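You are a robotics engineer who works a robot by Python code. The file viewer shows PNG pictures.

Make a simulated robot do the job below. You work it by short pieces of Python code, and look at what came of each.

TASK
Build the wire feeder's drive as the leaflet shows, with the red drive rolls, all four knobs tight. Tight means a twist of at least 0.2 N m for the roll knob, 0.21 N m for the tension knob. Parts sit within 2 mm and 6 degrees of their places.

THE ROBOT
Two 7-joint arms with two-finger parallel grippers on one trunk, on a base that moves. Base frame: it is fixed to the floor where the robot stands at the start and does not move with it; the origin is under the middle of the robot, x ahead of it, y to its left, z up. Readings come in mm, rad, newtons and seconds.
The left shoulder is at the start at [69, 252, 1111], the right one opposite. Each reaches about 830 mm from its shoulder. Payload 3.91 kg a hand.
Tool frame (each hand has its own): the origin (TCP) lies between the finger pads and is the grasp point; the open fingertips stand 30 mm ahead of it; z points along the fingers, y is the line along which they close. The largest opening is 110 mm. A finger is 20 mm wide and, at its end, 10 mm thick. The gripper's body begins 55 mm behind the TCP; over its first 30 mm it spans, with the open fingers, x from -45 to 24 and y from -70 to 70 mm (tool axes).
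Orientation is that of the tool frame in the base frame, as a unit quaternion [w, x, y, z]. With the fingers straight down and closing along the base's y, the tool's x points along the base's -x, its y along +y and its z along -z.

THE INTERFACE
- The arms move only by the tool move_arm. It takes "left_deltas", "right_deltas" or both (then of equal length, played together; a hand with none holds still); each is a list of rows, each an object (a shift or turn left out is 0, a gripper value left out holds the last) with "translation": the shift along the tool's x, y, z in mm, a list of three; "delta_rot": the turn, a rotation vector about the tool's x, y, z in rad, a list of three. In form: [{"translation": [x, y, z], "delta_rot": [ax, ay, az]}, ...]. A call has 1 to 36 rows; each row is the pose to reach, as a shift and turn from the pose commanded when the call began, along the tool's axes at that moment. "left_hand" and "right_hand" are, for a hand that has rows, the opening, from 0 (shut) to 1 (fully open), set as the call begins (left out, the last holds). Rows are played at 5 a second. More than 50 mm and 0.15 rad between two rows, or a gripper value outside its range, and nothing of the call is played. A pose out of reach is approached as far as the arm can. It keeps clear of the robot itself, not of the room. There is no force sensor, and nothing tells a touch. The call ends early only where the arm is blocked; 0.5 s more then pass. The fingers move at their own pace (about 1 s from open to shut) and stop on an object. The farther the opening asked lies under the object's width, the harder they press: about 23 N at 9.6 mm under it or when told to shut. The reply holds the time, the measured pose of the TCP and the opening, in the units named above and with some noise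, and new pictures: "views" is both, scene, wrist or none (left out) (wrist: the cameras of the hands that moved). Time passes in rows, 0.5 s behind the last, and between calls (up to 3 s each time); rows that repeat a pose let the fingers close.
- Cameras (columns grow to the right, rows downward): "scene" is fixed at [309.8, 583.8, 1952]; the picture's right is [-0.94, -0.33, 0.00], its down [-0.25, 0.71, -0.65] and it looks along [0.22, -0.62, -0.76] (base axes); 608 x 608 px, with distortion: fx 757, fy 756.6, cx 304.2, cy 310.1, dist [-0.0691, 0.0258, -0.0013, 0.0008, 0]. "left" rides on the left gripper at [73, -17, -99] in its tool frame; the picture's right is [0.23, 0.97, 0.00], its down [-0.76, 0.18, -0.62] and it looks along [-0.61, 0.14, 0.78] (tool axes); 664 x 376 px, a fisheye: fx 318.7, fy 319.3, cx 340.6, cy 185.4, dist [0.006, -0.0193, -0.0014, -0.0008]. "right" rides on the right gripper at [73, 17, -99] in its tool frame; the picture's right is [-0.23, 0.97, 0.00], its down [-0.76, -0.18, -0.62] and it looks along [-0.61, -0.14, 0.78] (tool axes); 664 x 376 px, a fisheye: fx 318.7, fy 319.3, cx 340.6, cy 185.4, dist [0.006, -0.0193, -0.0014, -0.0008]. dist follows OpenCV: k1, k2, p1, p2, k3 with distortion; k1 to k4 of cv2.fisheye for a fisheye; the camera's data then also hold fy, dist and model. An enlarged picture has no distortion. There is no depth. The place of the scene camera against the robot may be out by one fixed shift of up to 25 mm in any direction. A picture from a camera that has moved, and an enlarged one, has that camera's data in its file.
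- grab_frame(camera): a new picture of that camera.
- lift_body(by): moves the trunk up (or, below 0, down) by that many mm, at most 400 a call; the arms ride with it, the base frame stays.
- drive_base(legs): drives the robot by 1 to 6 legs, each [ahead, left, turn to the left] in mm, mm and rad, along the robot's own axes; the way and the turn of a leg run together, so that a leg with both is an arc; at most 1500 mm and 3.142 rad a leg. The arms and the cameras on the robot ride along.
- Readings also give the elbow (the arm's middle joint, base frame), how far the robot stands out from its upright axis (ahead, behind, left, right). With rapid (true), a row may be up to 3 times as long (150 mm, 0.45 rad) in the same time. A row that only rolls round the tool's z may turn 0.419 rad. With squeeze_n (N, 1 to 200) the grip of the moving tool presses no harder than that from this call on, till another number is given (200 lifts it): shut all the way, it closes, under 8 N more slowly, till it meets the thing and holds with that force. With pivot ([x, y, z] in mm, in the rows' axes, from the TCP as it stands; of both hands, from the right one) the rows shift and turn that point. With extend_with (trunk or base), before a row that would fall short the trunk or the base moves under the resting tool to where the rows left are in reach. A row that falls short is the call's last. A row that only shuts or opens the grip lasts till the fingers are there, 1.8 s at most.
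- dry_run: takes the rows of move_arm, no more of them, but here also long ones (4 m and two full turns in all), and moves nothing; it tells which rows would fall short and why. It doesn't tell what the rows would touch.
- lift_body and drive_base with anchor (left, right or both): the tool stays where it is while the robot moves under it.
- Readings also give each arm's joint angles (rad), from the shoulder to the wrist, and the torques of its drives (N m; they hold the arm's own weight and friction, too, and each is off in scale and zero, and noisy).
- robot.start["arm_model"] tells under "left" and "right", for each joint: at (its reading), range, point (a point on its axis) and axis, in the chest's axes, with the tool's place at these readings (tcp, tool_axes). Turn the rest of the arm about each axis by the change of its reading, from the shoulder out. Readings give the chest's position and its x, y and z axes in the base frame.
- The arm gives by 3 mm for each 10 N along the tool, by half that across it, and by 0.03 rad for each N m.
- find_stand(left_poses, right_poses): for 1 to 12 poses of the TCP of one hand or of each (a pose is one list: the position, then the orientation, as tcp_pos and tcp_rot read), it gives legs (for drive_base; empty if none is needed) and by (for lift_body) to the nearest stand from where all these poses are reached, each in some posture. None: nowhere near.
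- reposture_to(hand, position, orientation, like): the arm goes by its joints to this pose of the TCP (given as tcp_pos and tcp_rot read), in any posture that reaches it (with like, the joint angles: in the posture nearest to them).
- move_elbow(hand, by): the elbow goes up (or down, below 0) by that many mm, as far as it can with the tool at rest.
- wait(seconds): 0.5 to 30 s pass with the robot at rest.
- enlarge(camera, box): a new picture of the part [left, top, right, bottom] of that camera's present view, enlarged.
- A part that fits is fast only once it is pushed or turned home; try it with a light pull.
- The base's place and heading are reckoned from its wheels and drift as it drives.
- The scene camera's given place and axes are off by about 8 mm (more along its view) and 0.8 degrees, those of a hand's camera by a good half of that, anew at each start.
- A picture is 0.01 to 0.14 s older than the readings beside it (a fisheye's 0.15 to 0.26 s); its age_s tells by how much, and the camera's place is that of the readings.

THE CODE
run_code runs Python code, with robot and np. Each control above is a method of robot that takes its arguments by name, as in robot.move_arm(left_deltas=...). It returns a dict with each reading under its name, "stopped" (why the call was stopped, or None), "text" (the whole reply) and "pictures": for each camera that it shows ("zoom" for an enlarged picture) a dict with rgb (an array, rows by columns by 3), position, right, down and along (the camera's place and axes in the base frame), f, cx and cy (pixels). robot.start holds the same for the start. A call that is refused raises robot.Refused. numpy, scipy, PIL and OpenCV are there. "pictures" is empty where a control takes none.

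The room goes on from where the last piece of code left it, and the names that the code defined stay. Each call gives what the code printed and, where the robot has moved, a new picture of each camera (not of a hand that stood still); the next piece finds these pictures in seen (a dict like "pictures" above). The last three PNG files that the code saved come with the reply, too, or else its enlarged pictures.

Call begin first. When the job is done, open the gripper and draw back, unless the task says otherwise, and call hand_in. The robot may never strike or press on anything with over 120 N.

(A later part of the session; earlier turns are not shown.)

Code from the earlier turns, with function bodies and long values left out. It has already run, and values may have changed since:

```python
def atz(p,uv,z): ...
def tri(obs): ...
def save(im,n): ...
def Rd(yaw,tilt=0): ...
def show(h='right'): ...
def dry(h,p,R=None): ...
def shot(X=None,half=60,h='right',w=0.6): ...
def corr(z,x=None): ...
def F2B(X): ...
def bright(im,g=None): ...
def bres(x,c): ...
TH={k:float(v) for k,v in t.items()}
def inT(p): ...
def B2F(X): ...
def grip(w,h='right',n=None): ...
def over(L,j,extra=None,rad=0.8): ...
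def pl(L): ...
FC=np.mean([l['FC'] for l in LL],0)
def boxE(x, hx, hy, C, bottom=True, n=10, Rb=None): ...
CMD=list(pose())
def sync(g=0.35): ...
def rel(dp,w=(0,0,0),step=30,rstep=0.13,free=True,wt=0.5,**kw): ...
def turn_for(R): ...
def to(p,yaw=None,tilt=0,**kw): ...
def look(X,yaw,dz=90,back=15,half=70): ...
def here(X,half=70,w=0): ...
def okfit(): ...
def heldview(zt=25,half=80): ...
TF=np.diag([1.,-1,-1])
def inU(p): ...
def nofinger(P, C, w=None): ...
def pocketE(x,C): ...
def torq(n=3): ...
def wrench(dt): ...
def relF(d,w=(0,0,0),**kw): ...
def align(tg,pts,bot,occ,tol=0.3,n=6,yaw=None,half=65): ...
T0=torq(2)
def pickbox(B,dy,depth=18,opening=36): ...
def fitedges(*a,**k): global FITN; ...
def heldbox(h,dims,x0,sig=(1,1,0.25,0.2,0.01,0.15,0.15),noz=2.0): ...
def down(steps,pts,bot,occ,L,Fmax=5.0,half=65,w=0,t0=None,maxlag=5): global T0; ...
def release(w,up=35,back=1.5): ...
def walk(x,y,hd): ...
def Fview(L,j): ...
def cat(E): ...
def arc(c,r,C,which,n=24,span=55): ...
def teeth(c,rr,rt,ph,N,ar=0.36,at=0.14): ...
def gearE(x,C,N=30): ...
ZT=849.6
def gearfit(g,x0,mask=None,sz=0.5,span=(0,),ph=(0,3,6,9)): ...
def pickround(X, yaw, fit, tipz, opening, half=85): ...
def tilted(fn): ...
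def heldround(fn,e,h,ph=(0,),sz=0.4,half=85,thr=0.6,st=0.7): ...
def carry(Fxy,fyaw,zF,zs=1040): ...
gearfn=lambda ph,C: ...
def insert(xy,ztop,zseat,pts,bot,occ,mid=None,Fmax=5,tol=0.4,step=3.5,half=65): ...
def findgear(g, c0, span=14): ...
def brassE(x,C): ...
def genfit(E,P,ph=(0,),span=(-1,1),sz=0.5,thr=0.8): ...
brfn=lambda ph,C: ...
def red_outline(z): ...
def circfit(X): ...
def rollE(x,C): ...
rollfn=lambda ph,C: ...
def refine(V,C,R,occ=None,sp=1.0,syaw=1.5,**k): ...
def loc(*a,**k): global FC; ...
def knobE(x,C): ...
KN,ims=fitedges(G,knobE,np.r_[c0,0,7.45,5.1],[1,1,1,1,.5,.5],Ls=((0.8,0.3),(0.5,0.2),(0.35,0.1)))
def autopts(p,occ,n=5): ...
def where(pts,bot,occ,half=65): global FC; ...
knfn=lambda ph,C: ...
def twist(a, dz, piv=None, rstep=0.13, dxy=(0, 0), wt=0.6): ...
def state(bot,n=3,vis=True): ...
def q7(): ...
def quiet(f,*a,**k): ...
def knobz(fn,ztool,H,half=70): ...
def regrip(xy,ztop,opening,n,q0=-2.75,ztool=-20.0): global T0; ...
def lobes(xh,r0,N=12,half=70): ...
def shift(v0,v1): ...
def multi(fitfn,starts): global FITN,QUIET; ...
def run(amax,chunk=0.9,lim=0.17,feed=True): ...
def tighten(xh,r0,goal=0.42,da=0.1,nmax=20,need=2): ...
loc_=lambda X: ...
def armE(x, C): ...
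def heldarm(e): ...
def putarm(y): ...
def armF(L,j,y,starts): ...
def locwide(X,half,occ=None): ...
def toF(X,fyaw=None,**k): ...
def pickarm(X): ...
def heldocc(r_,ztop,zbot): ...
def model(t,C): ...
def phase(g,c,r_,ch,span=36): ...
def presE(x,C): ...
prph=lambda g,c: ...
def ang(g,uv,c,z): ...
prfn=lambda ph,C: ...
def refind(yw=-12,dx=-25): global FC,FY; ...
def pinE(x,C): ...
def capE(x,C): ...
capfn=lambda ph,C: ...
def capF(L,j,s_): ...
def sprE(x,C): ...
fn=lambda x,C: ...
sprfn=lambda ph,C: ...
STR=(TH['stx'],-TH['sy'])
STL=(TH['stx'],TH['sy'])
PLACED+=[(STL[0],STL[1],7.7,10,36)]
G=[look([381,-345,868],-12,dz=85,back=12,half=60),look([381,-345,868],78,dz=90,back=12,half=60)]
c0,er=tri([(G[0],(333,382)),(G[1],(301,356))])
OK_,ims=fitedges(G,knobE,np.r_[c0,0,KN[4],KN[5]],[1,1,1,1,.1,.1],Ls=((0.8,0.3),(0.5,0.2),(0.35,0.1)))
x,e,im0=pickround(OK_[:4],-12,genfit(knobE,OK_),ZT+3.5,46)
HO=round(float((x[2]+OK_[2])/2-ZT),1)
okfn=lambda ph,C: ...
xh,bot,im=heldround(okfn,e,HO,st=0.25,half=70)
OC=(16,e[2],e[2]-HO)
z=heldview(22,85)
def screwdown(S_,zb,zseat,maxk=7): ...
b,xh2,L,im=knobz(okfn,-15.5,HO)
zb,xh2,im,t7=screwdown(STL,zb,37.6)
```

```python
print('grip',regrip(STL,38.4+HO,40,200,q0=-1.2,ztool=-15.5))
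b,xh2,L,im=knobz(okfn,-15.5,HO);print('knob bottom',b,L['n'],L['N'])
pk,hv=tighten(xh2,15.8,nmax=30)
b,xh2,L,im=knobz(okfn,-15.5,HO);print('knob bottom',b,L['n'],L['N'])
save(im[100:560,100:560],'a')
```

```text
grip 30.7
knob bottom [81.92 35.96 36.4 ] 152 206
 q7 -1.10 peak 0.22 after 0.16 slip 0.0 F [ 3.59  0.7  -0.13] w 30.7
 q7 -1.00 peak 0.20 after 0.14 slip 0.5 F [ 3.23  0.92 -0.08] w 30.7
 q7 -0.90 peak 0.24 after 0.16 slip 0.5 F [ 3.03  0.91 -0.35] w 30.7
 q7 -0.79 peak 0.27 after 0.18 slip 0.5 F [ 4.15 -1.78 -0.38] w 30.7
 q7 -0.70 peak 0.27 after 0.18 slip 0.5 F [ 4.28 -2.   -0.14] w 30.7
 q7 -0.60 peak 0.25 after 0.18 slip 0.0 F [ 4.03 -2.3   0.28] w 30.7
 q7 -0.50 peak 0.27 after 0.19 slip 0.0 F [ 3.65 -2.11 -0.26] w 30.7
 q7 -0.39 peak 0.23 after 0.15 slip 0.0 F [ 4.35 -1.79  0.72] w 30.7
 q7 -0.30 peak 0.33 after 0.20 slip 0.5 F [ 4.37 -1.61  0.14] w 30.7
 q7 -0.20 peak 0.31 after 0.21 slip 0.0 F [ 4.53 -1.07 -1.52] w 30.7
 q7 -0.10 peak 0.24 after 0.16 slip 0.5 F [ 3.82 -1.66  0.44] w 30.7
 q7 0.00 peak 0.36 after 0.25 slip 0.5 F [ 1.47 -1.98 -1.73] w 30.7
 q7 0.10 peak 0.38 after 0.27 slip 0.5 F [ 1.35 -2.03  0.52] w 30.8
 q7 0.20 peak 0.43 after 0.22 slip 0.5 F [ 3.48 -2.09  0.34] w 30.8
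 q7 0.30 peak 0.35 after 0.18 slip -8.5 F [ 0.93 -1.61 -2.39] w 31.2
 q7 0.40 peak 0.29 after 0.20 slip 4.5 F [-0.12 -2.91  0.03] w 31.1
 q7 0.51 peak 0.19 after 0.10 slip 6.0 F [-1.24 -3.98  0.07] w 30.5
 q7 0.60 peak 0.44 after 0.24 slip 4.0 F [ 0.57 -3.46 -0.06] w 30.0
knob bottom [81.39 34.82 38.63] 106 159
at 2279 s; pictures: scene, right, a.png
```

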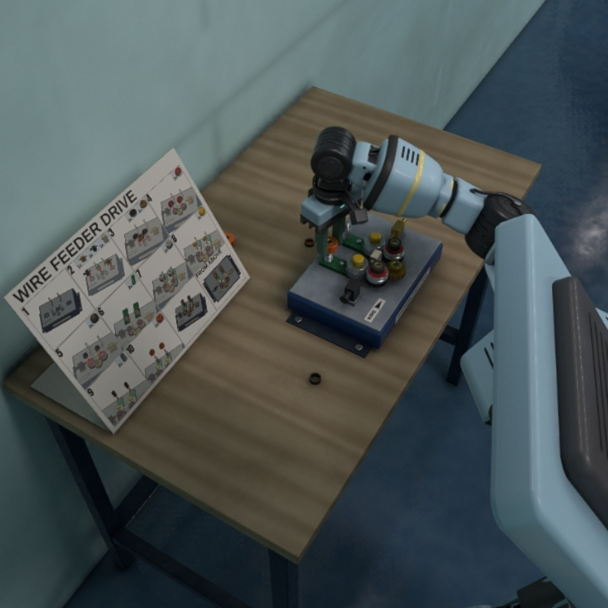

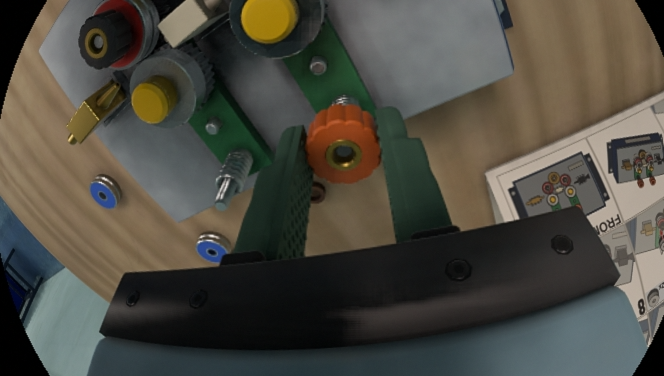

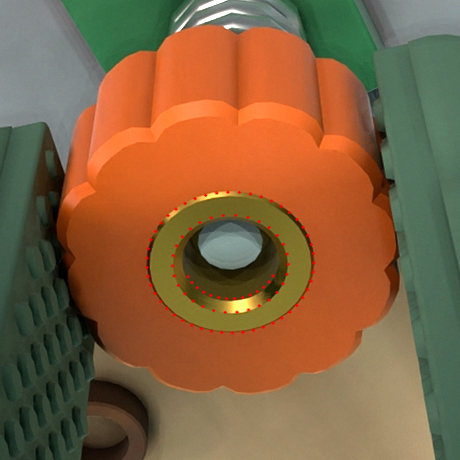

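```python
grip(40);rel([0,0,35],step=6);PLACED+=[(STL[0],STL[1],16,38,58)]
to([CMD[0][0],CMD[0][1],1060]);to([480,-440,1075],-12);grip(110)
walk(86,-178,15)
to([FC[0]+10,FC[1]-10,1060],-12)
refind(dx=0)
to([700,-560,1030],60);grip(50)
to([770,-530,985],78,tilt=-25);show()
pA=corr(shot(w=0));gA=here([806,-432,865],60)
to([800,-540,1010],100,tilt=-35);show()
pB=corr(shot(w=0));gB=here([806,-432,865],60)
save(np.vstack([bright(pA['rgb']),bright(pB['rgb'])]),'a')
save(np.hstack([bright(g['rgb'])[130:530,130:530] for g in (gA,gB)]),'b')
```

```text
resync [-1.9  3.9  0.7] [ 0.    0.   -5.03]
base [87.7, -172.7, 0.266]
loc tcpF [  0.3    0.83 137.17] n 134 / 180 med 0.053 sd [0.1  0.1  0.19] FC [ 495.73 -414.54  904.58] FY -11.62
FC [ 495.09 -414.41  904.65] -11.619462896845898 [(134, 180), (135, 172), (130, 181), (122, 171)]
right [ 769.6 -532.   986.1] yaw 78.1 z [0.096, 0.409, -0.907] w 49.9 q [-1.05  1.97  1.59  1.11  1.96 -1.45 -1.16] el [ 446. -645. 1142.] chest [132.6, -162.1, 1140.3] t 2310.0
['right hand out of reach, approached as far as the arm can: row 4 (row 4: the arm is stretched; short by 5.0 mm and 0.052 rad)']
resync [-3.4  0.7 -1.8] [-21.07  -1.5  -43.8 ]
right [ 796.6 -539.3 1008.2] yaw 97.4 z [-0.074, 0.551, -0.831] w 49.9 q [-1.01  2.39  1.46  0.21  2.2  -1.84 -1.89] el [ 525. -528. 1147.] chest [132.6, -162.1, 1140.4] t 2312.0
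at 2312 s; pictures: scene, right, left, a.png, b.png
```

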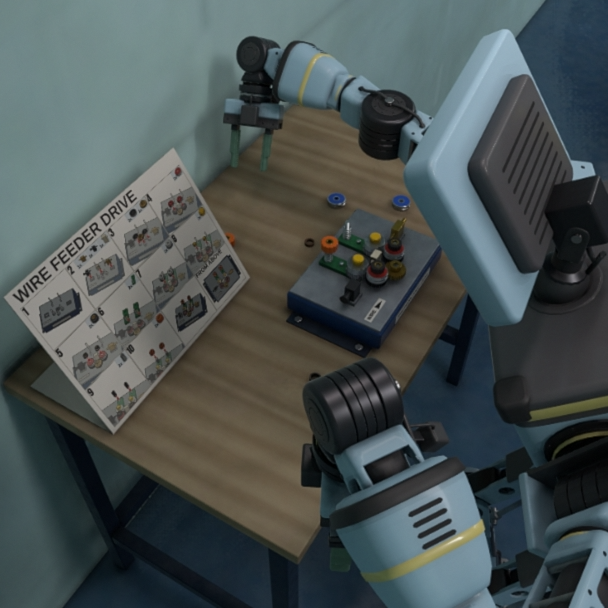

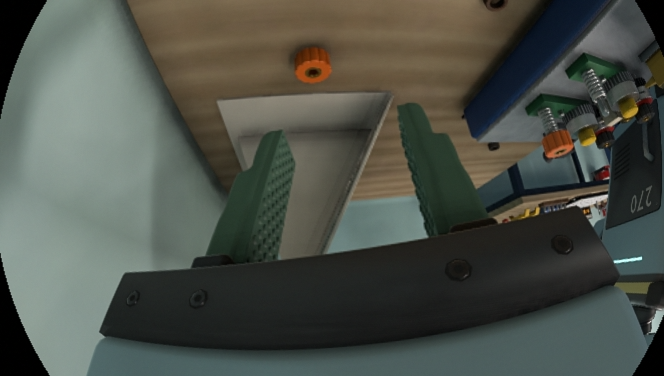

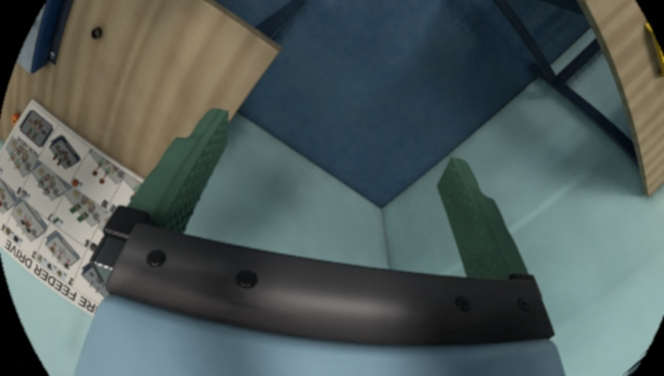

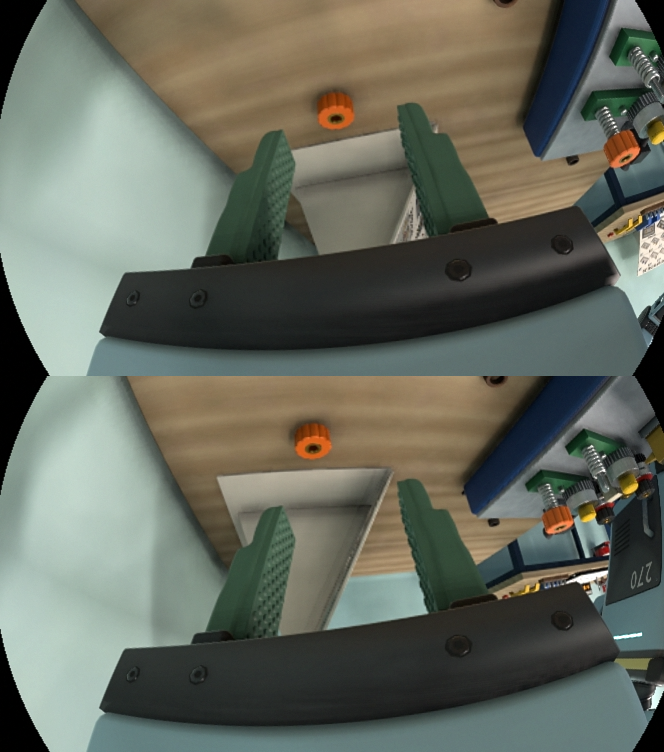

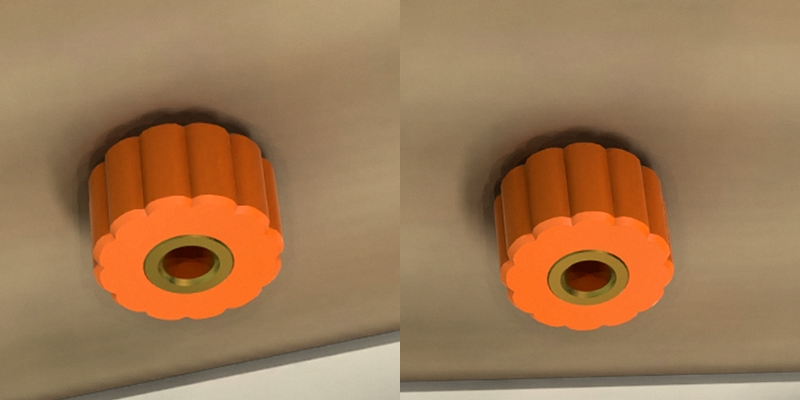

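```python
cA=atz(gA,(319,394),869);cB=atz(gB,(319,406),869);print(cA,cB)
ed=atz(pB,[(218,100),(392,93)],ZT+1);print(ed)
d=(ed[0]-ed[1])[:2];d/=np.linalg.norm(d);nrm=np.array([-d[1],d[0]]);print('edge dir',np.degrees(np.arctan2(d[1],d[0])),'gap from knob centre',(ed[1]-cA)[:2]@nrm)
to([750,-530,990],78,tilt=-15);show()
KB=(cA+cB)/2
Rk=Rd(78,-15)
pg=np.array([KB[0],KB[1],ZT+7.5])-30*Rk[:,2]
for up in (70,0): print(dry('right',pg-up*Rk[:,2],Rk)['text'])
for nm,v in (('body corner',[-45,0,-55]),('wrist centre',[0,0,-190])): print(nm,pg+Rk@v,'gap',(ed[1]-(pg+Rk@v))[:2]@nrm)
save(bright(gA['rgb'])[280:480,220:420],'a')
```

```text
[ 810.76 -428.31  869.  ] [ 811.21 -428.08  869.  ]
[[ 917.01 -390.45  850.6 ]
 [ 732.3  -351.47  850.6 ]]
edge dir -11.918276819913824 gap from knob centre 58.98348717134032
right [ 750.3 -526.6  991.7] yaw 78.2 z [0.052, 0.257, -0.965] w 49.9 q [-0.75  1.96  1.22  1.26  1.93 -1.44 -1.05] el [ 438. -646. 1166.] chest [133.0, -161.3, 1137.2] t 2314.1
every row is in reach
every row is in reach
body corner [ 815.45 -407.2   950.85] gap 37.35940351795445
wrist centre [ 799.15 -483.89 1069.6 ] gap 115.76655703234344
at 2314 s; pictures: scene, right, a.png
```

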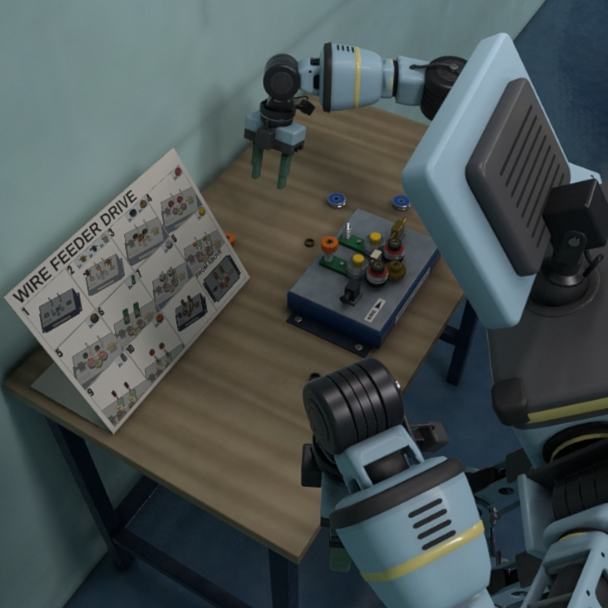

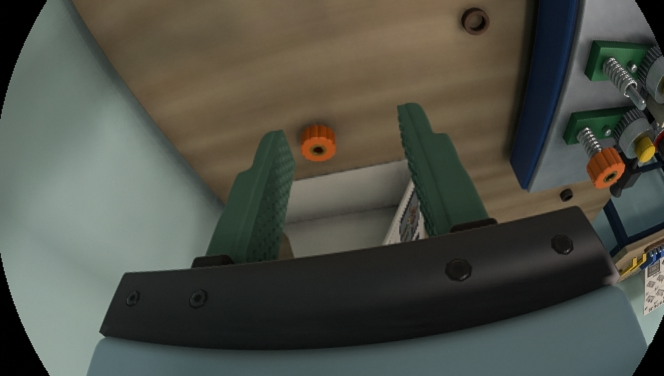

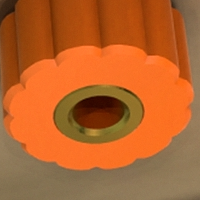

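```python
to(pg-70*Rk[:,2],78,tilt=-15,step=12);grip(46)
to(pg-32*Rk[:,2],78,tilt=-15,step=8)
g=here(KB,80);x,ims=genfit(knobE,OK_,span=(-2,0,2))(g,np.r_[KB,0]);print(x)
assert FITN>45
pg=np.array([x[0],x[1],ZT+7.5])-30*Rk[:,2]+1.5*Rk[:,0]*0
to(pg,78,tilt=-15,step=4);show()
g=here(x[:3],85);x,ims=genfit(knobE,OK_)(g,x)
e=TF@g['tool'][1].T@(x[:3]-g['tool'][0]);print(x,e)
save(ims[0][100:560,60:600],'a')
```

```text
best inliers 69
[ 811.92 -427.7   869.33   -0.  ]
right [ 811.  -435.2  885.5] yaw 77.7 z [0.054, 0.255, -0.965] w 45.4 q [-1.02  2.29  1.18  0.98  2.05 -1.19 -1.08] el [ 509. -561. 1138.] chest [132.6, -161.2, 1140.6] t 2322.4
best inliers 64
[ 811.07 -428.97  868.9    -0.  ] [ -2.05  -1.62 -17.78]
at 2322 s; pictures: scene, right, a.png
```

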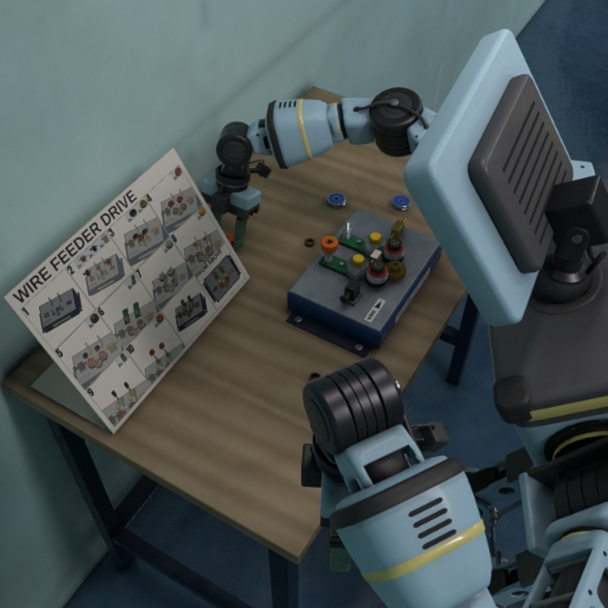

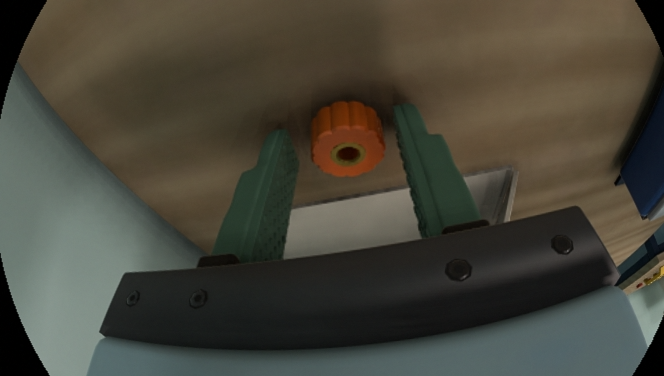

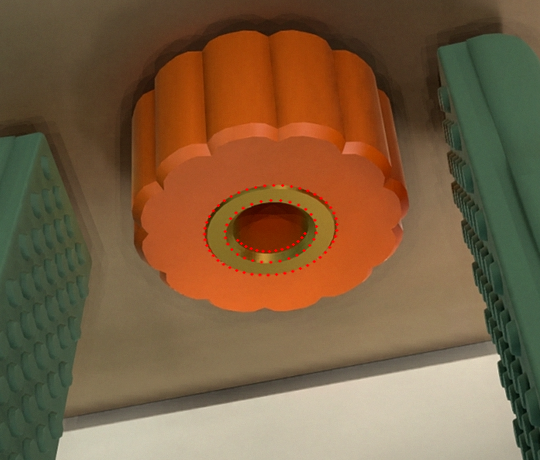

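```python
z0_=CMD[0][2];print(grip(0,n=200))
to(CMD[0]+[0,0,12],step=4);to([745,-545,z0_+12],step=12)
to([745,-545,z0_+3],step=3);T0=torq(2)
for i in range(7):
    rel([0,0,-1],step=1,free=False);F=wrench(torq(2)-T0);print(round(CMD[0][2]-z0_,1),F)
    if F[2]>1.5: break
rel([0,0,0.5],step=1,free=False);grip(48)
kb=CMD[0]+CMD[1]@TF@np.array([e[0],0,e[2]]);kb[2]=869
to(CMD[0]-60*Rk[:,2],step=8)
g=look(kb,40,dz=80,back=12,half=65);show()
x,ims=genfit(knobE,OK_,span=(-3,-1.5,0,1.5,3))(g,np.r_[kb,0]);print(kb,x)
save(ims[0][100:560,100:560],'a')
```

```text
30.1
2.4 [ 0.01 -0.02  0.02]
1.4 [-0.12 -0.08  0.01]
0.4 [0.01 0.09 0.01]
-0.6 [ 0.22 -0.    1.3 ]
-1.6 [-0.06 -0.28  4.17]
right [ 738.1 -545.6  948.7] yaw 39.9 z [-0.002, -0.001, -1.0] w 48.0 q [-0.66  2.02  0.94  1.33  1.81 -1.39 -0.3 ] el [ 445. -634. 1186.] chest [132.8, -160.6, 1142.4] t 2347.3
best inliers 92
[ 746.56 -538.85  869.  ] [ 746.17 -538.16  869.24   -0.  ]
at 2347 s; pictures: scene, right, a.png
```

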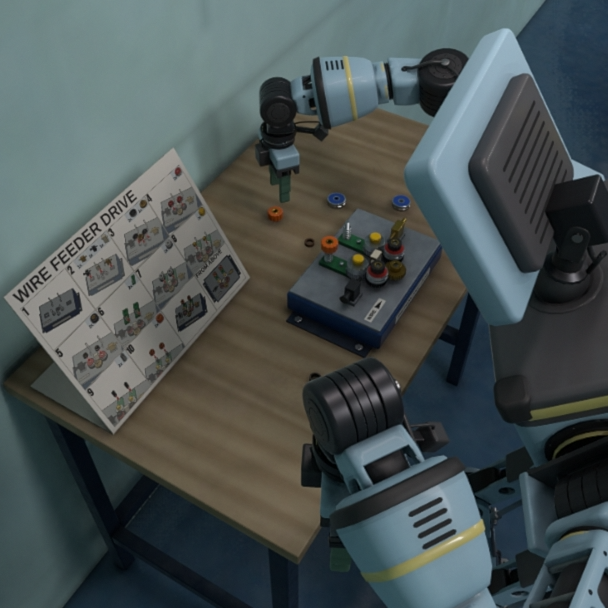

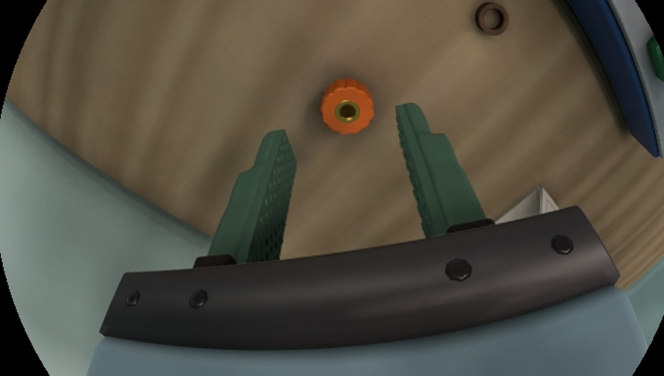

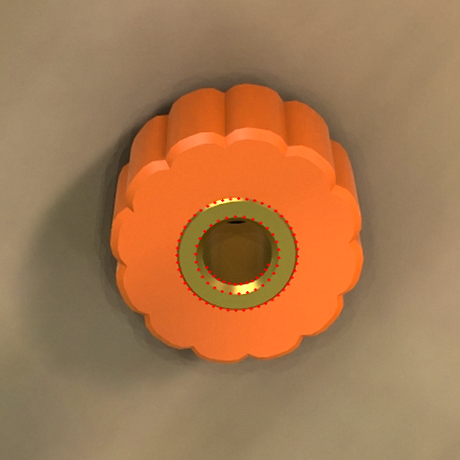

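```python
x,e,im0=pickround(x,40,genfit(knobE,OK_),ZT+4.5,46);show()
assert np.hypot(e[0],e[1])<2.5
print(grip(0,n=200))
carry(STR,90,TH['hst']+HO-e[2]+12,zs=1040)
xh,bot,im=heldround(okfn,e,HO,st=0.25,half=70)
OC=(16,e[2],e[2]-HO)
L=where(None,bot,OC);pl(L);print(L['b'])
assert FITN>50 and L['n']>60 and np.hypot(*(L['b'][:2]-STR))<3.5
L=align([STR[0],STR[1],TH['hst']+2.5],None,bot,OC,tol=0.35,n=5)
L=down([2,1.5,1.5,2,2,1.5,1.5,1.5,1.5,1.5,1,1,1,1,1,1],None,bot,OC,L,3.5)
z=heldview(22,85);show()
save(np.hstack([im[100:560,100:560],bright(z['rgb'])[100:560,100:560]]),'a')
```

```text
best inliers 83
hover [ 747.37 -539.35  869.37   -0.  ]
best inliers 70
at grasp [ 747.2  -538.76  868.93   -0.  ] in upright tool [ -0.17  -1.2  -14.57] tcp z 883.499899395329
right [ 747.7 -540.5  884. ] yaw 40.0 z [-0.001, -0.003, -1.0] w 45.9 q [-0.83  2.07  0.95  1.26  1.82 -1.25 -0.32] el [ 464. -624. 1163.] chest [132.8, -160.6, 1142.6] t 2353.5
30.5
right [ 567.7 -464.2 1003.7] yaw 78.3 z [0.0, 0.0, -1.0] w 30.5 q [-0.35  1.72  0.97  2.13  1.73 -1.63 -0.42] el [ 366. -696. 1172.] chest [131.8, -161.1, 1141.8] t 2362.5
best inliers 59
held [ -0.04  -0.06 -14.74   0.     0.    -0.01] bottom [ -0.03  -0.06 -34.14]
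loc tcpF [ 81.11 -34.01  99.82] n 125 / 147 med 0.068 sd [0.13 0.19 0.18] FC [ 495.14 -414.64  904.79] FY -11.63
[ 81.01 -33.97  65.68]
 align [ 81.01 -33.97  65.68] n 125 med 0.066 sd [0.13 0.19 0.18] yaw 89.95
 align [ 82.26 -34.22  56.4 ] n 83 med 0.065 sd [0.14 0.18 0.17] yaw 89.94
 align [ 81.37 -34.72  56.35] n 92 med 0.07 sd [0.13 0.18 0.17] yaw 89.94
 down [ 81.42 -34.65  54.63] lag 0.3 F [ 0.06 -0.14 -0.02] t7 -0.04 n 92 w 30.5
 down [ 81.46 -34.67  53.55] lag 0.7 F [-0.06 -0.2  -0.28] t7 -0.01 n 77 w 30.5
 down [ 81.58 -34.72  50.98] lag -0.4 F [-0.05 -0.22  0.09] t7 -0.02 n 76 w 30.5
 down [ 81.46 -34.4   49.37] lag 0.0 F [ 0.05 -0.2   0.07] t7 0.00 n 77 w 30.5
 down [ 81.62 -34.57  47.75] lag 0.4 F [ 0.   -0.15  0.12] t7 -0.02 n 70 w 30.5
 down [ 81.64 -34.52  46.69] lag 0.8 F [ 0.2  -0.21 -0.14] t7 -0.02 n 67 w 30.5
 down [ 81.18 -35.04  44.38] lag 0.0 F [ 0.1  -0.28  0.08] t7 -0.02 n 61 w 30.5
 down [ 81.57 -35.01  43.44] lag 0.6 F [ 1.36 -0.39  0.29] t7 -0.05 n 60 w 30.5
 down [ 81.57 -35.02  43.42] lag 2.1 F [ 0.04 -1.42  5.23] t7 -0.02 n 64 w 30.5
right [ 568.3 -464.5  981.6] yaw 78.4 z [-0.003, 0.0, -1.0] w 30.5 q [-0.4   1.7   0.96  2.14  1.69 -1.59 -0.42] el [ 364. -695. 1162.] chest [133.6, -160.4, 1139.9] t 2387.2
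at 2387 s; pictures: scene, right, a.png
```

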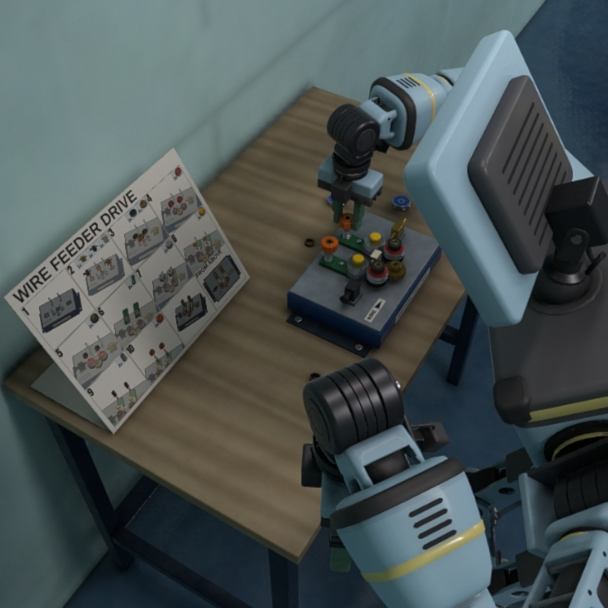

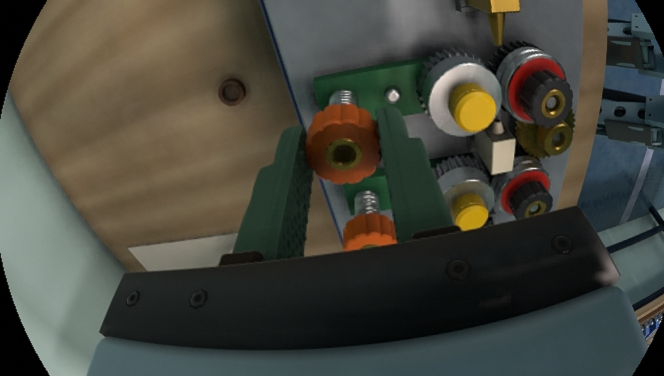

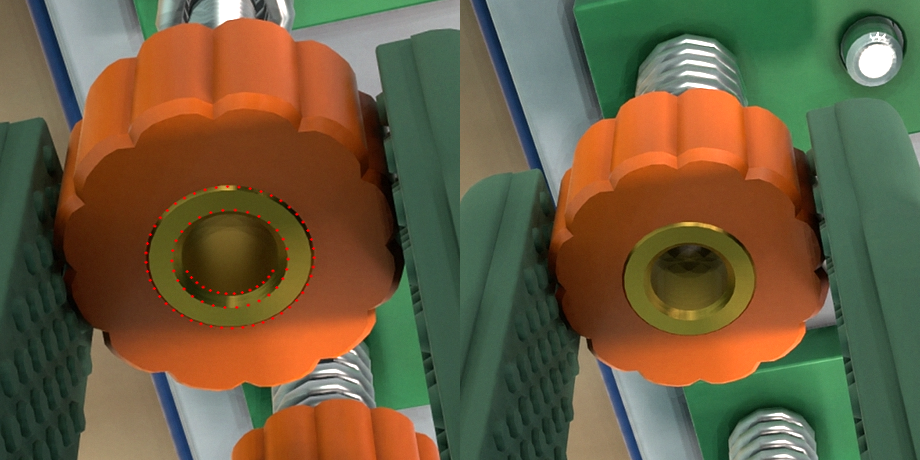

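```python
print('q7',q7(),wrench(torq(2)-T0))
t7=run(5.6,chunk=0.7)
b,xh2,L,im=knobz(okfn,-14.7,HO);print('knob bottom',b,'in tool',xh2[:3],L['n'],'/',L['N'])
print('before pull',wrench(torq(2)-T0))
rel([0,0,4],step=1,free=False);print('pull',wrench(torq(2)-T0))
b2,xh3,L,im=knobz(okfn,-14.7,HO);print('knob bottom',b2,'in tool',xh3[:3],L['n'],'/',L['N'])
rel([0,0,-2],step=1,free=False);print('back',wrench(torq(2)-T0))
save(im,'k.png')
```

```text
q7 -0.419 [ 0.16 -1.39  4.88]
  q7:peak,rest/Fz 0.3:0.08,0.02/5 1.0:0.05,0.04/5 1.7:0.06,0.01/7 2.4:0.03,0.04/5 2.8:0.05,0.02/6 w 30.5
knob bottom [ 81.07 -35.6   41.34] in tool [ -1.17   0.26 -16.34] 107 / 157
before pull [ 0.   -1.37  5.61]
pull [-0.05 -2.97 -8.39]
knob bottom [ 81.07 -35.65  41.24] in tool [ -1.15   0.25 -16.26] 121 / 156
back [-0.68 -0.16 -3.18]
at 2403 s; pictures: scene, right, k.png.png
```

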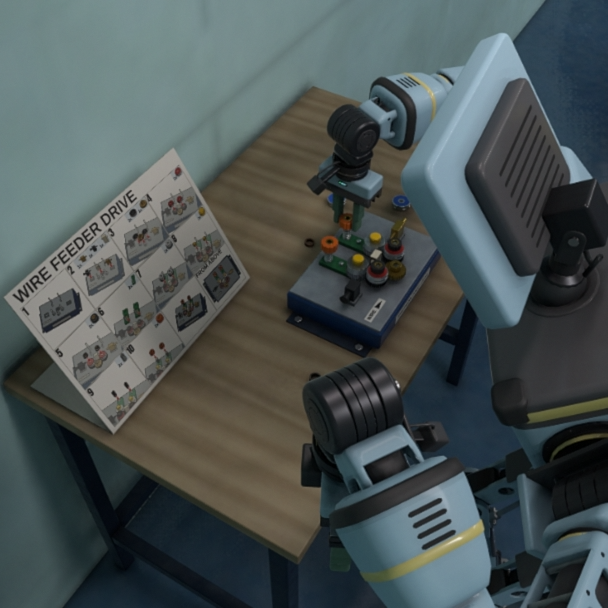

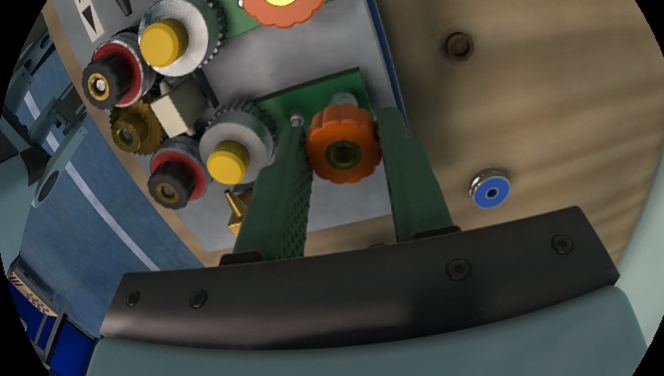

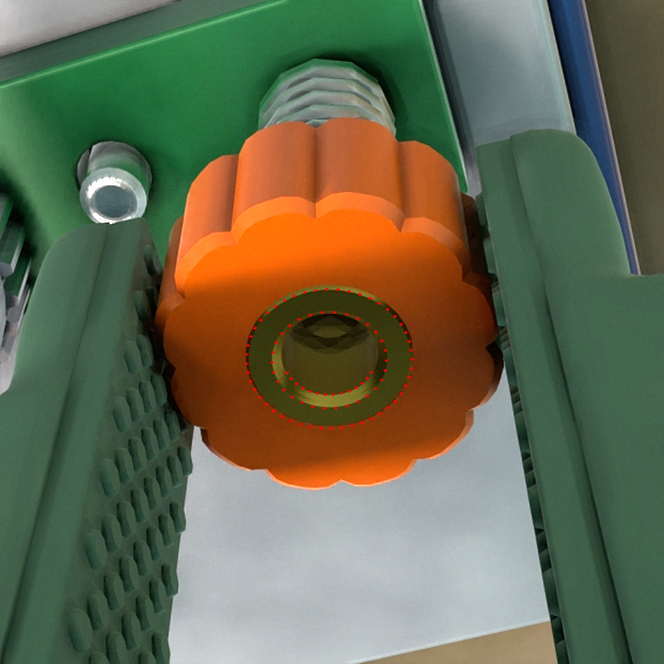

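```python
rel([0,0,-1],step=1,free=False)
regrip.__defaults__=(-2.2,-20.0)
zb,xh2,im,t7=screwdown(STR,42.2,37.6,maxk=2)
print(zb,t7)
save(im,'k.png')
```

```text
grip 31.0
  q7:peak,rest/Fz -1.3:0.07,0.05/-1 -0.3:0.05,0.04/-1 0.6:0.06,-0.01/-1 1.5:0.06,-0.05/-0 2.5:0.05,-0.04/-3 2.8:0.05,0.03/-1 w 31.0
knob bottom [ 81.41 -34.64  41.54] in tool [ -0.09  -0.02 -15.07] 119 / 153
grip 30.3
  q7:peak,rest/Fz -1.3:0.04,0.07/-0 -0.3:0.06,-0.00/-1 0.6:0.07,0.05/0 1.5:0.08,0.03/0 2.5:0.08,0.10/0 2.8:0.06,0.04/-1 w 30.3
knob bottom [ 81.01 -35.62  39.48] in tool [ -1.41   0.22 -16.58] 115 / 159
40.5437331836998 0.04666666666666667
at 2451 s; pictures: scene, k.png.png
```

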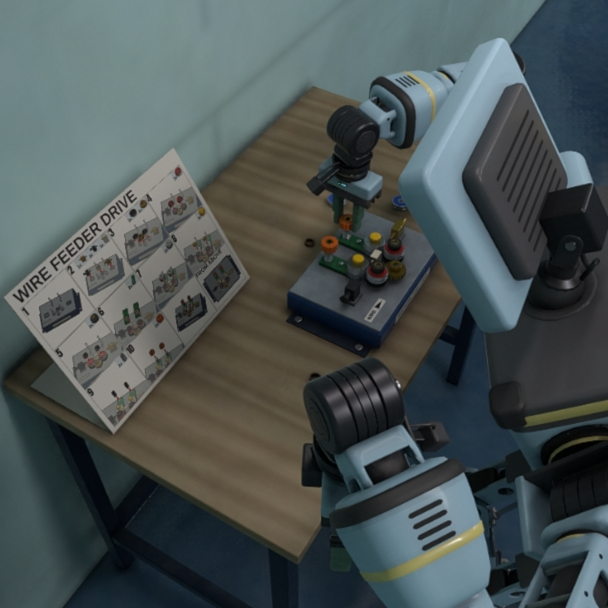

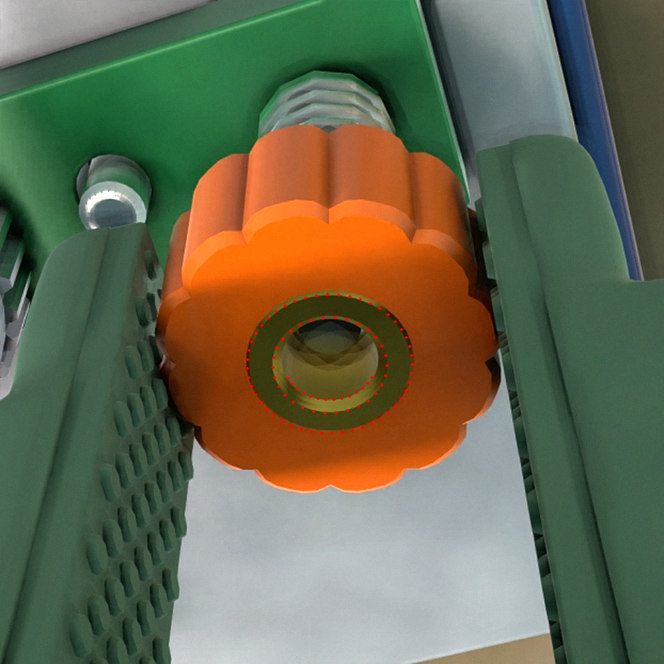

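```python
zb,xh2,im,t7=screwdown(STR,40.6,38.0,maxk=3)
print(zb,t7)
save(im,'k.png')
```

```text
grip 31.3
  q7:peak,rest/Fz -1.3:0.03,-0.04/-0 -0.3:0.08,0.03/-0 0.6:0.08,0.03/2 1.5:0.08,0.04/-0 2.4:0.11,0.05/2 2.8:0.03,-0.01/1 w 31.3
knob bottom [ 81.49 -34.27  39.92] in tool [ -0.33  -0.04 -15.5 ] 106 / 157
grip 30.7
  q7:peak,rest/Fz -1.3:0.06,-0.05/0 -0.3:0.06,-0.02/0 0.6:0.09,-0.07/0 1.5:0.08,-0.10/-0 2.5:0.05,-0.11/-0 2.8:0.06,-0.10/-0 w 30.7
knob bottom [ 81.39 -34.74  38.23] in tool [ -0.75   0.04 -15.85] 116 / 155
grip 30.7
  q7:peak,rest/Fz -1.9:0.07,-0.09/0 -1.5:0.09,-0.05/-0 -1.2:0.12,-0.02/-0 -0.8:0.17,0.06/-0 -0.5:0.21,0.07/-0 -0.1:0.28,0.17/-0 w 30.7
knob bottom [ 82.23 -33.55  36.07] in tool [ -1.74   0.3  -16.98] 90 / 139
37.23462382352827 0.22833333333333333
at 2518 s; pictures: scene, right, k.png.png
```

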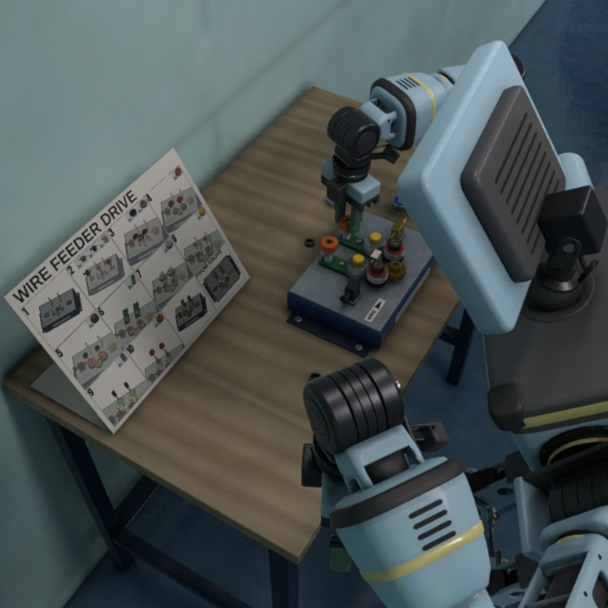

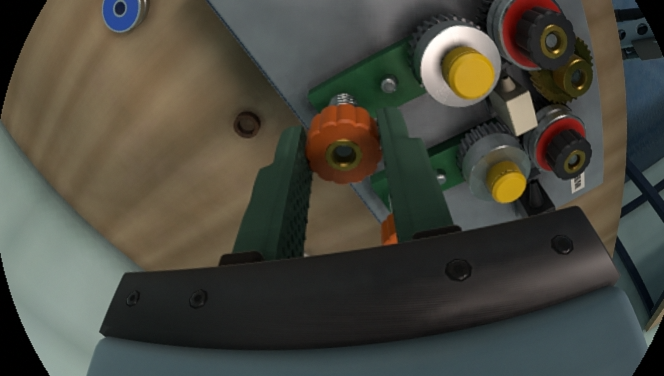

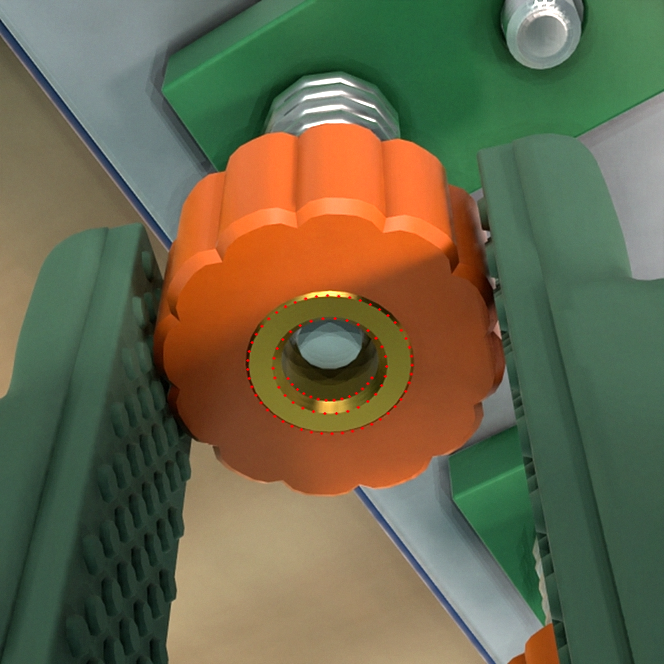

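```python
xh2=np.array(xh2);xh2[:3]=[-0.75,0.04,-15.8]
pk,hv=tighten(xh2,15.8,nmax=24)
print(pk,q7())
```

```text
q7 -0.00 peak 0.26 after 0.12 slip 0.0 F [-0.03  0.35 -0.19] w 30.7
 q7 0.10 peak 0.26 after 0.21 slip 0.5 F [-2.9  -2.1   2.94] w 30.7
 q7 0.20 peak 0.29 after 0.17 slip 0.0 F [-2.66 -2.    2.18] w 30.7
 q7 0.30 peak 0.33 after 0.20 slip 0.5 F [-2.76 -1.5   0.3 ] w 30.7
 q7 0.40 peak 0.32 after 0.21 slip 0.5 F [-2.78 -1.29 -0.22] w 30.7
 q7 0.50 peak 0.35 after 0.20 slip 0.5 F [-0.29  0.16 -0.62] w 30.7
 q7 0.59 peak 0.37 after 0.23 slip 0.5 F [ 0.02  0.2  -0.14] w 30.7
 q7 0.69 peak 0.34 after 0.28 slip 4.0 F [ 0.17  0.1  -0.2 ] w 31.3
 q7 0.79 peak 0.23 after 0.12 slip 5.0 F [ 0.09  0.07 -0.52] w 30.5
 q7 0.89 peak 0.34 after 0.17 slip 4.5 F [ 0.16  0.17 -0.34] w 30.0
 q7 0.99 peak 0.46 after 0.32 slip 1.0 F [ 0.12 -0.12 -0.38] w 30.2
 q7 1.09 peak 0.40 after 0.22 slip 1.0 F [-1.06 -0.48  0.35] w 30.0
 q7 1.20 peak 0.45 after 0.24 slip 1.5 F [-0.08 -0.22 -0.28] w 30.0
0.4633333333333333 1.196
at 2531 s; pictures: scene, right, 6950_zoom.png, 6954_zoom.png, 6958_zoom.png
```

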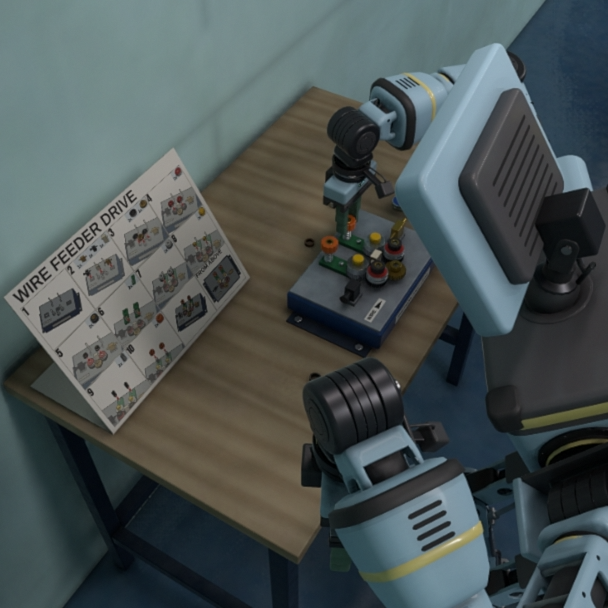

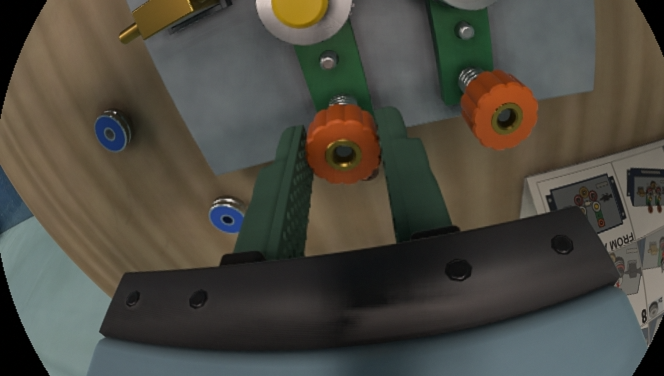

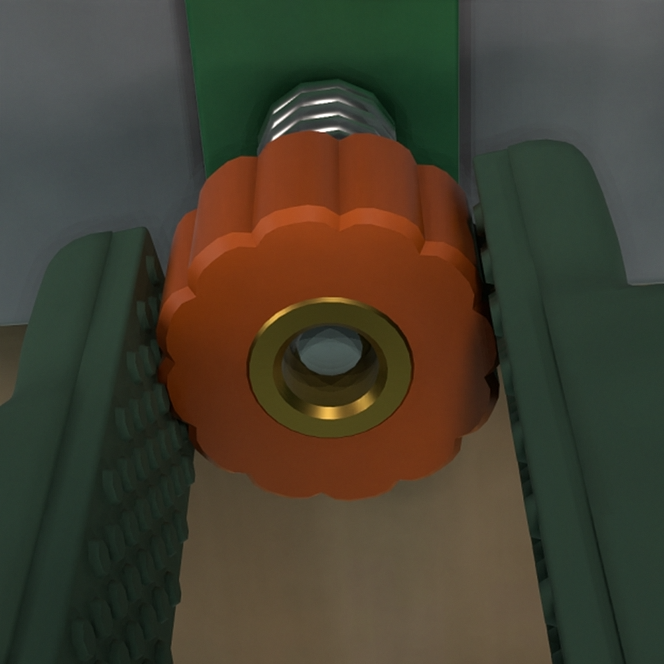

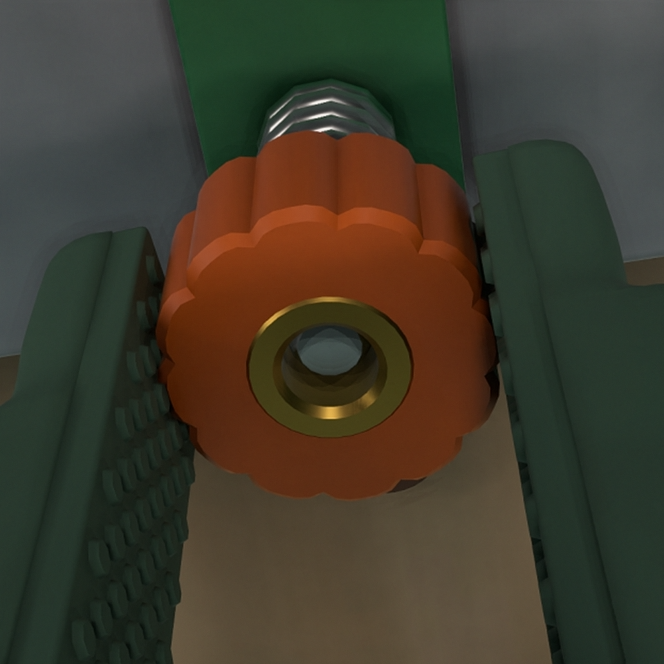

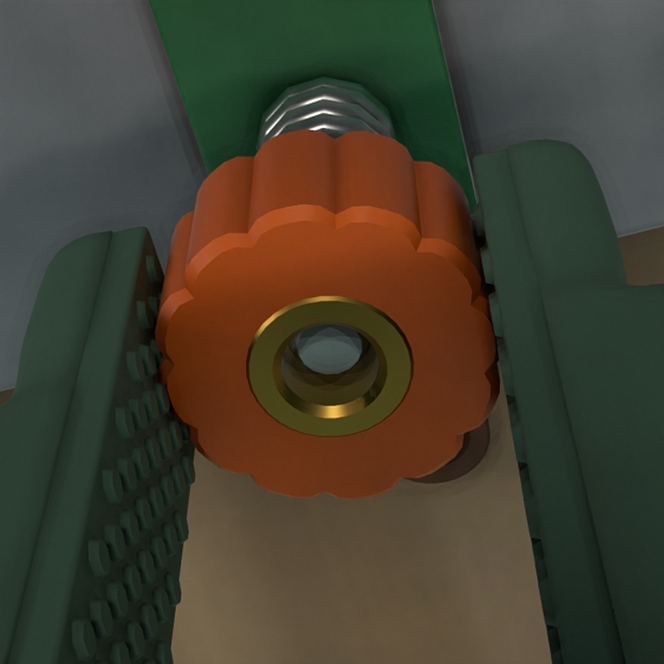

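```python
print(grip(40,n=200))
rel([0,0,35],step=6)
print(CMD[0])
rel([0,0,1060-CMD[0][2]],step=15)
grip(110)
print(PLACED if len(str(PLACED))<1500 else type(PLACED))
```

```text
39.8
[ 567.42 -465.74 1011.19]
[(0, 91.34, 17, 0, 38), (0, 66, 7, 22, 36), (0, 116, 10, 20, 38), (0, -91.34, 18, 0, 38), (0, -66, 6, 22, 36), (0, -116, 6, 22, 36), (0, 0, 13.5, 0, 37), (-20.34179448116856, -34.75782307012602, 21, 10, 20.7), (-20.34179448116856, 34.75782307012602, 21, 10, 20.7), (-41.569589388372826, 0, 21, 10, 20.7), (-41.569589388372826, 0, 11, 10, 32.4), (-20.34179448116856, -34.75782307012602, 19.8, 20, 34.3), (-20.34179448116856, 34.75782307012602, 19.8, 20, 34.3), (-20.34179448116856, -34.75782307012602, 13.5, 34, 49.5), (-20.34179448116856, 34.75782307012602, 13.5, 34, 49.5), (19, -34.75782307012602, 17, 0, 11), (37, -34.75782307012602, 17, 0, 11), (55, -34.75782307012602, 17, 0, 11), (73, -34.75782307012602, 17, 0, 11), (83, -34.75782307012602, 17, 0, 11), (20.4, -34.75782307012602, 5, 11, 44), (19, 34.75782307012602, 17, 0, 11), (37, 34.75782307012602, 17, 0, 11), (55, 34.75782307012602, 17, 0, 11), (73, 34.75782307012602, 17, 0, 11), (83, 34.75782307012602, 17, 0, 11), (20.4, 34.75782307012602, 5, 11, 44), (20.5, 34.3, 20.5, 10, 34.7), (20.5, -34.3, 20.5, 10, 35), (20.5, -34.3, 10.5, 35, 47.5), (20.5, 34.3, 10.5, 35, 47.5), (81.48276287011264, -34.75782307012602, 7.7, 10, 36), (81.48276287011264, 34.75782307012602, 7.7, 10, 36), (81.48276287011264, 34.75782307012602, 16, 38, 58)]
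at 2538 s; pictures: scene, right
```

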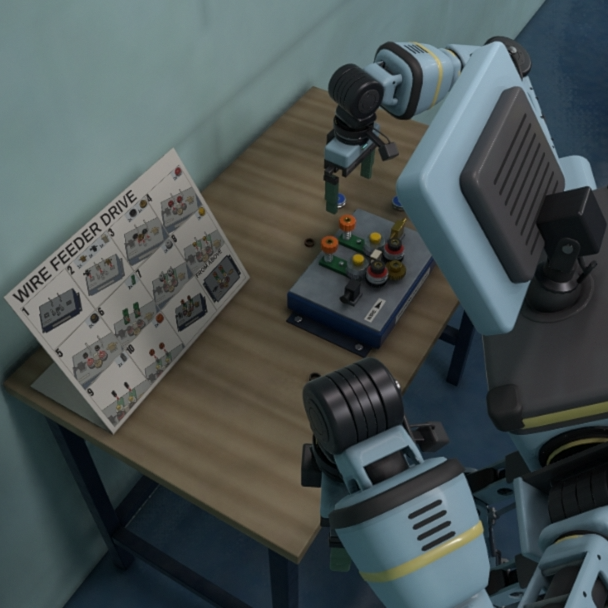

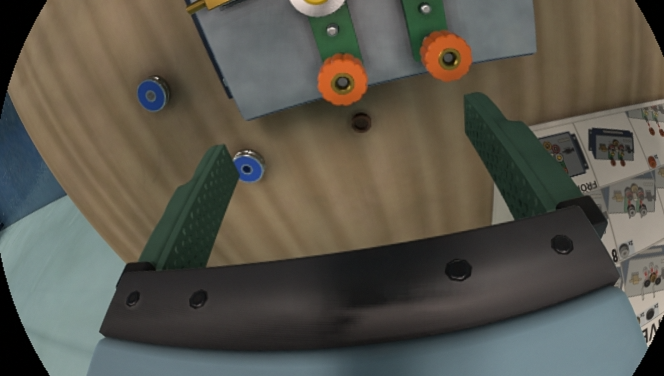

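```python
show()
toF([20,0,150],0,step=20)
show()
z1=here(F2B([25,0,25]),half=150,w=0.5)
from PIL import Image
Image.fromarray(z1['rgb']).save('fin1.png')
zs=robot.enlarge(camera='scene',box=[285,195,435,345])['pictures']['zoom'];Image.fromarray(zs['rgb']).save('fin2.png')
zs=robot.enlarge(camera='scene',box=[155,225,260,340])['pictures']['zoom'];Image.fromarray(zs['rgb']).save('fin3.png')
```

```text
right [ 569.1 -464.4 1059.1] yaw -14.7 z [0.0, 0.0, -1.0] w 109.9 q [ 0.1   1.82  0.69  2.07  1.91 -1.7   1.18] el [ 362. -692. 1199.] chest [136.0, -160.9, 1125.5] t 2537.5
right [ 513.5 -419.2 1053.8] yaw -11.7 z [0.0, 0.004, -1.0] w 109.9 q [ 0.13  1.85  0.71  2.28  1.98 -1.64  1.34] el [ 363. -685. 1208.] chest [136.0, -160.9, 1125.5] t 2539.3
at 2540 s; pictures: scene, right, fin1.png, fin2.png, fin3.png
```

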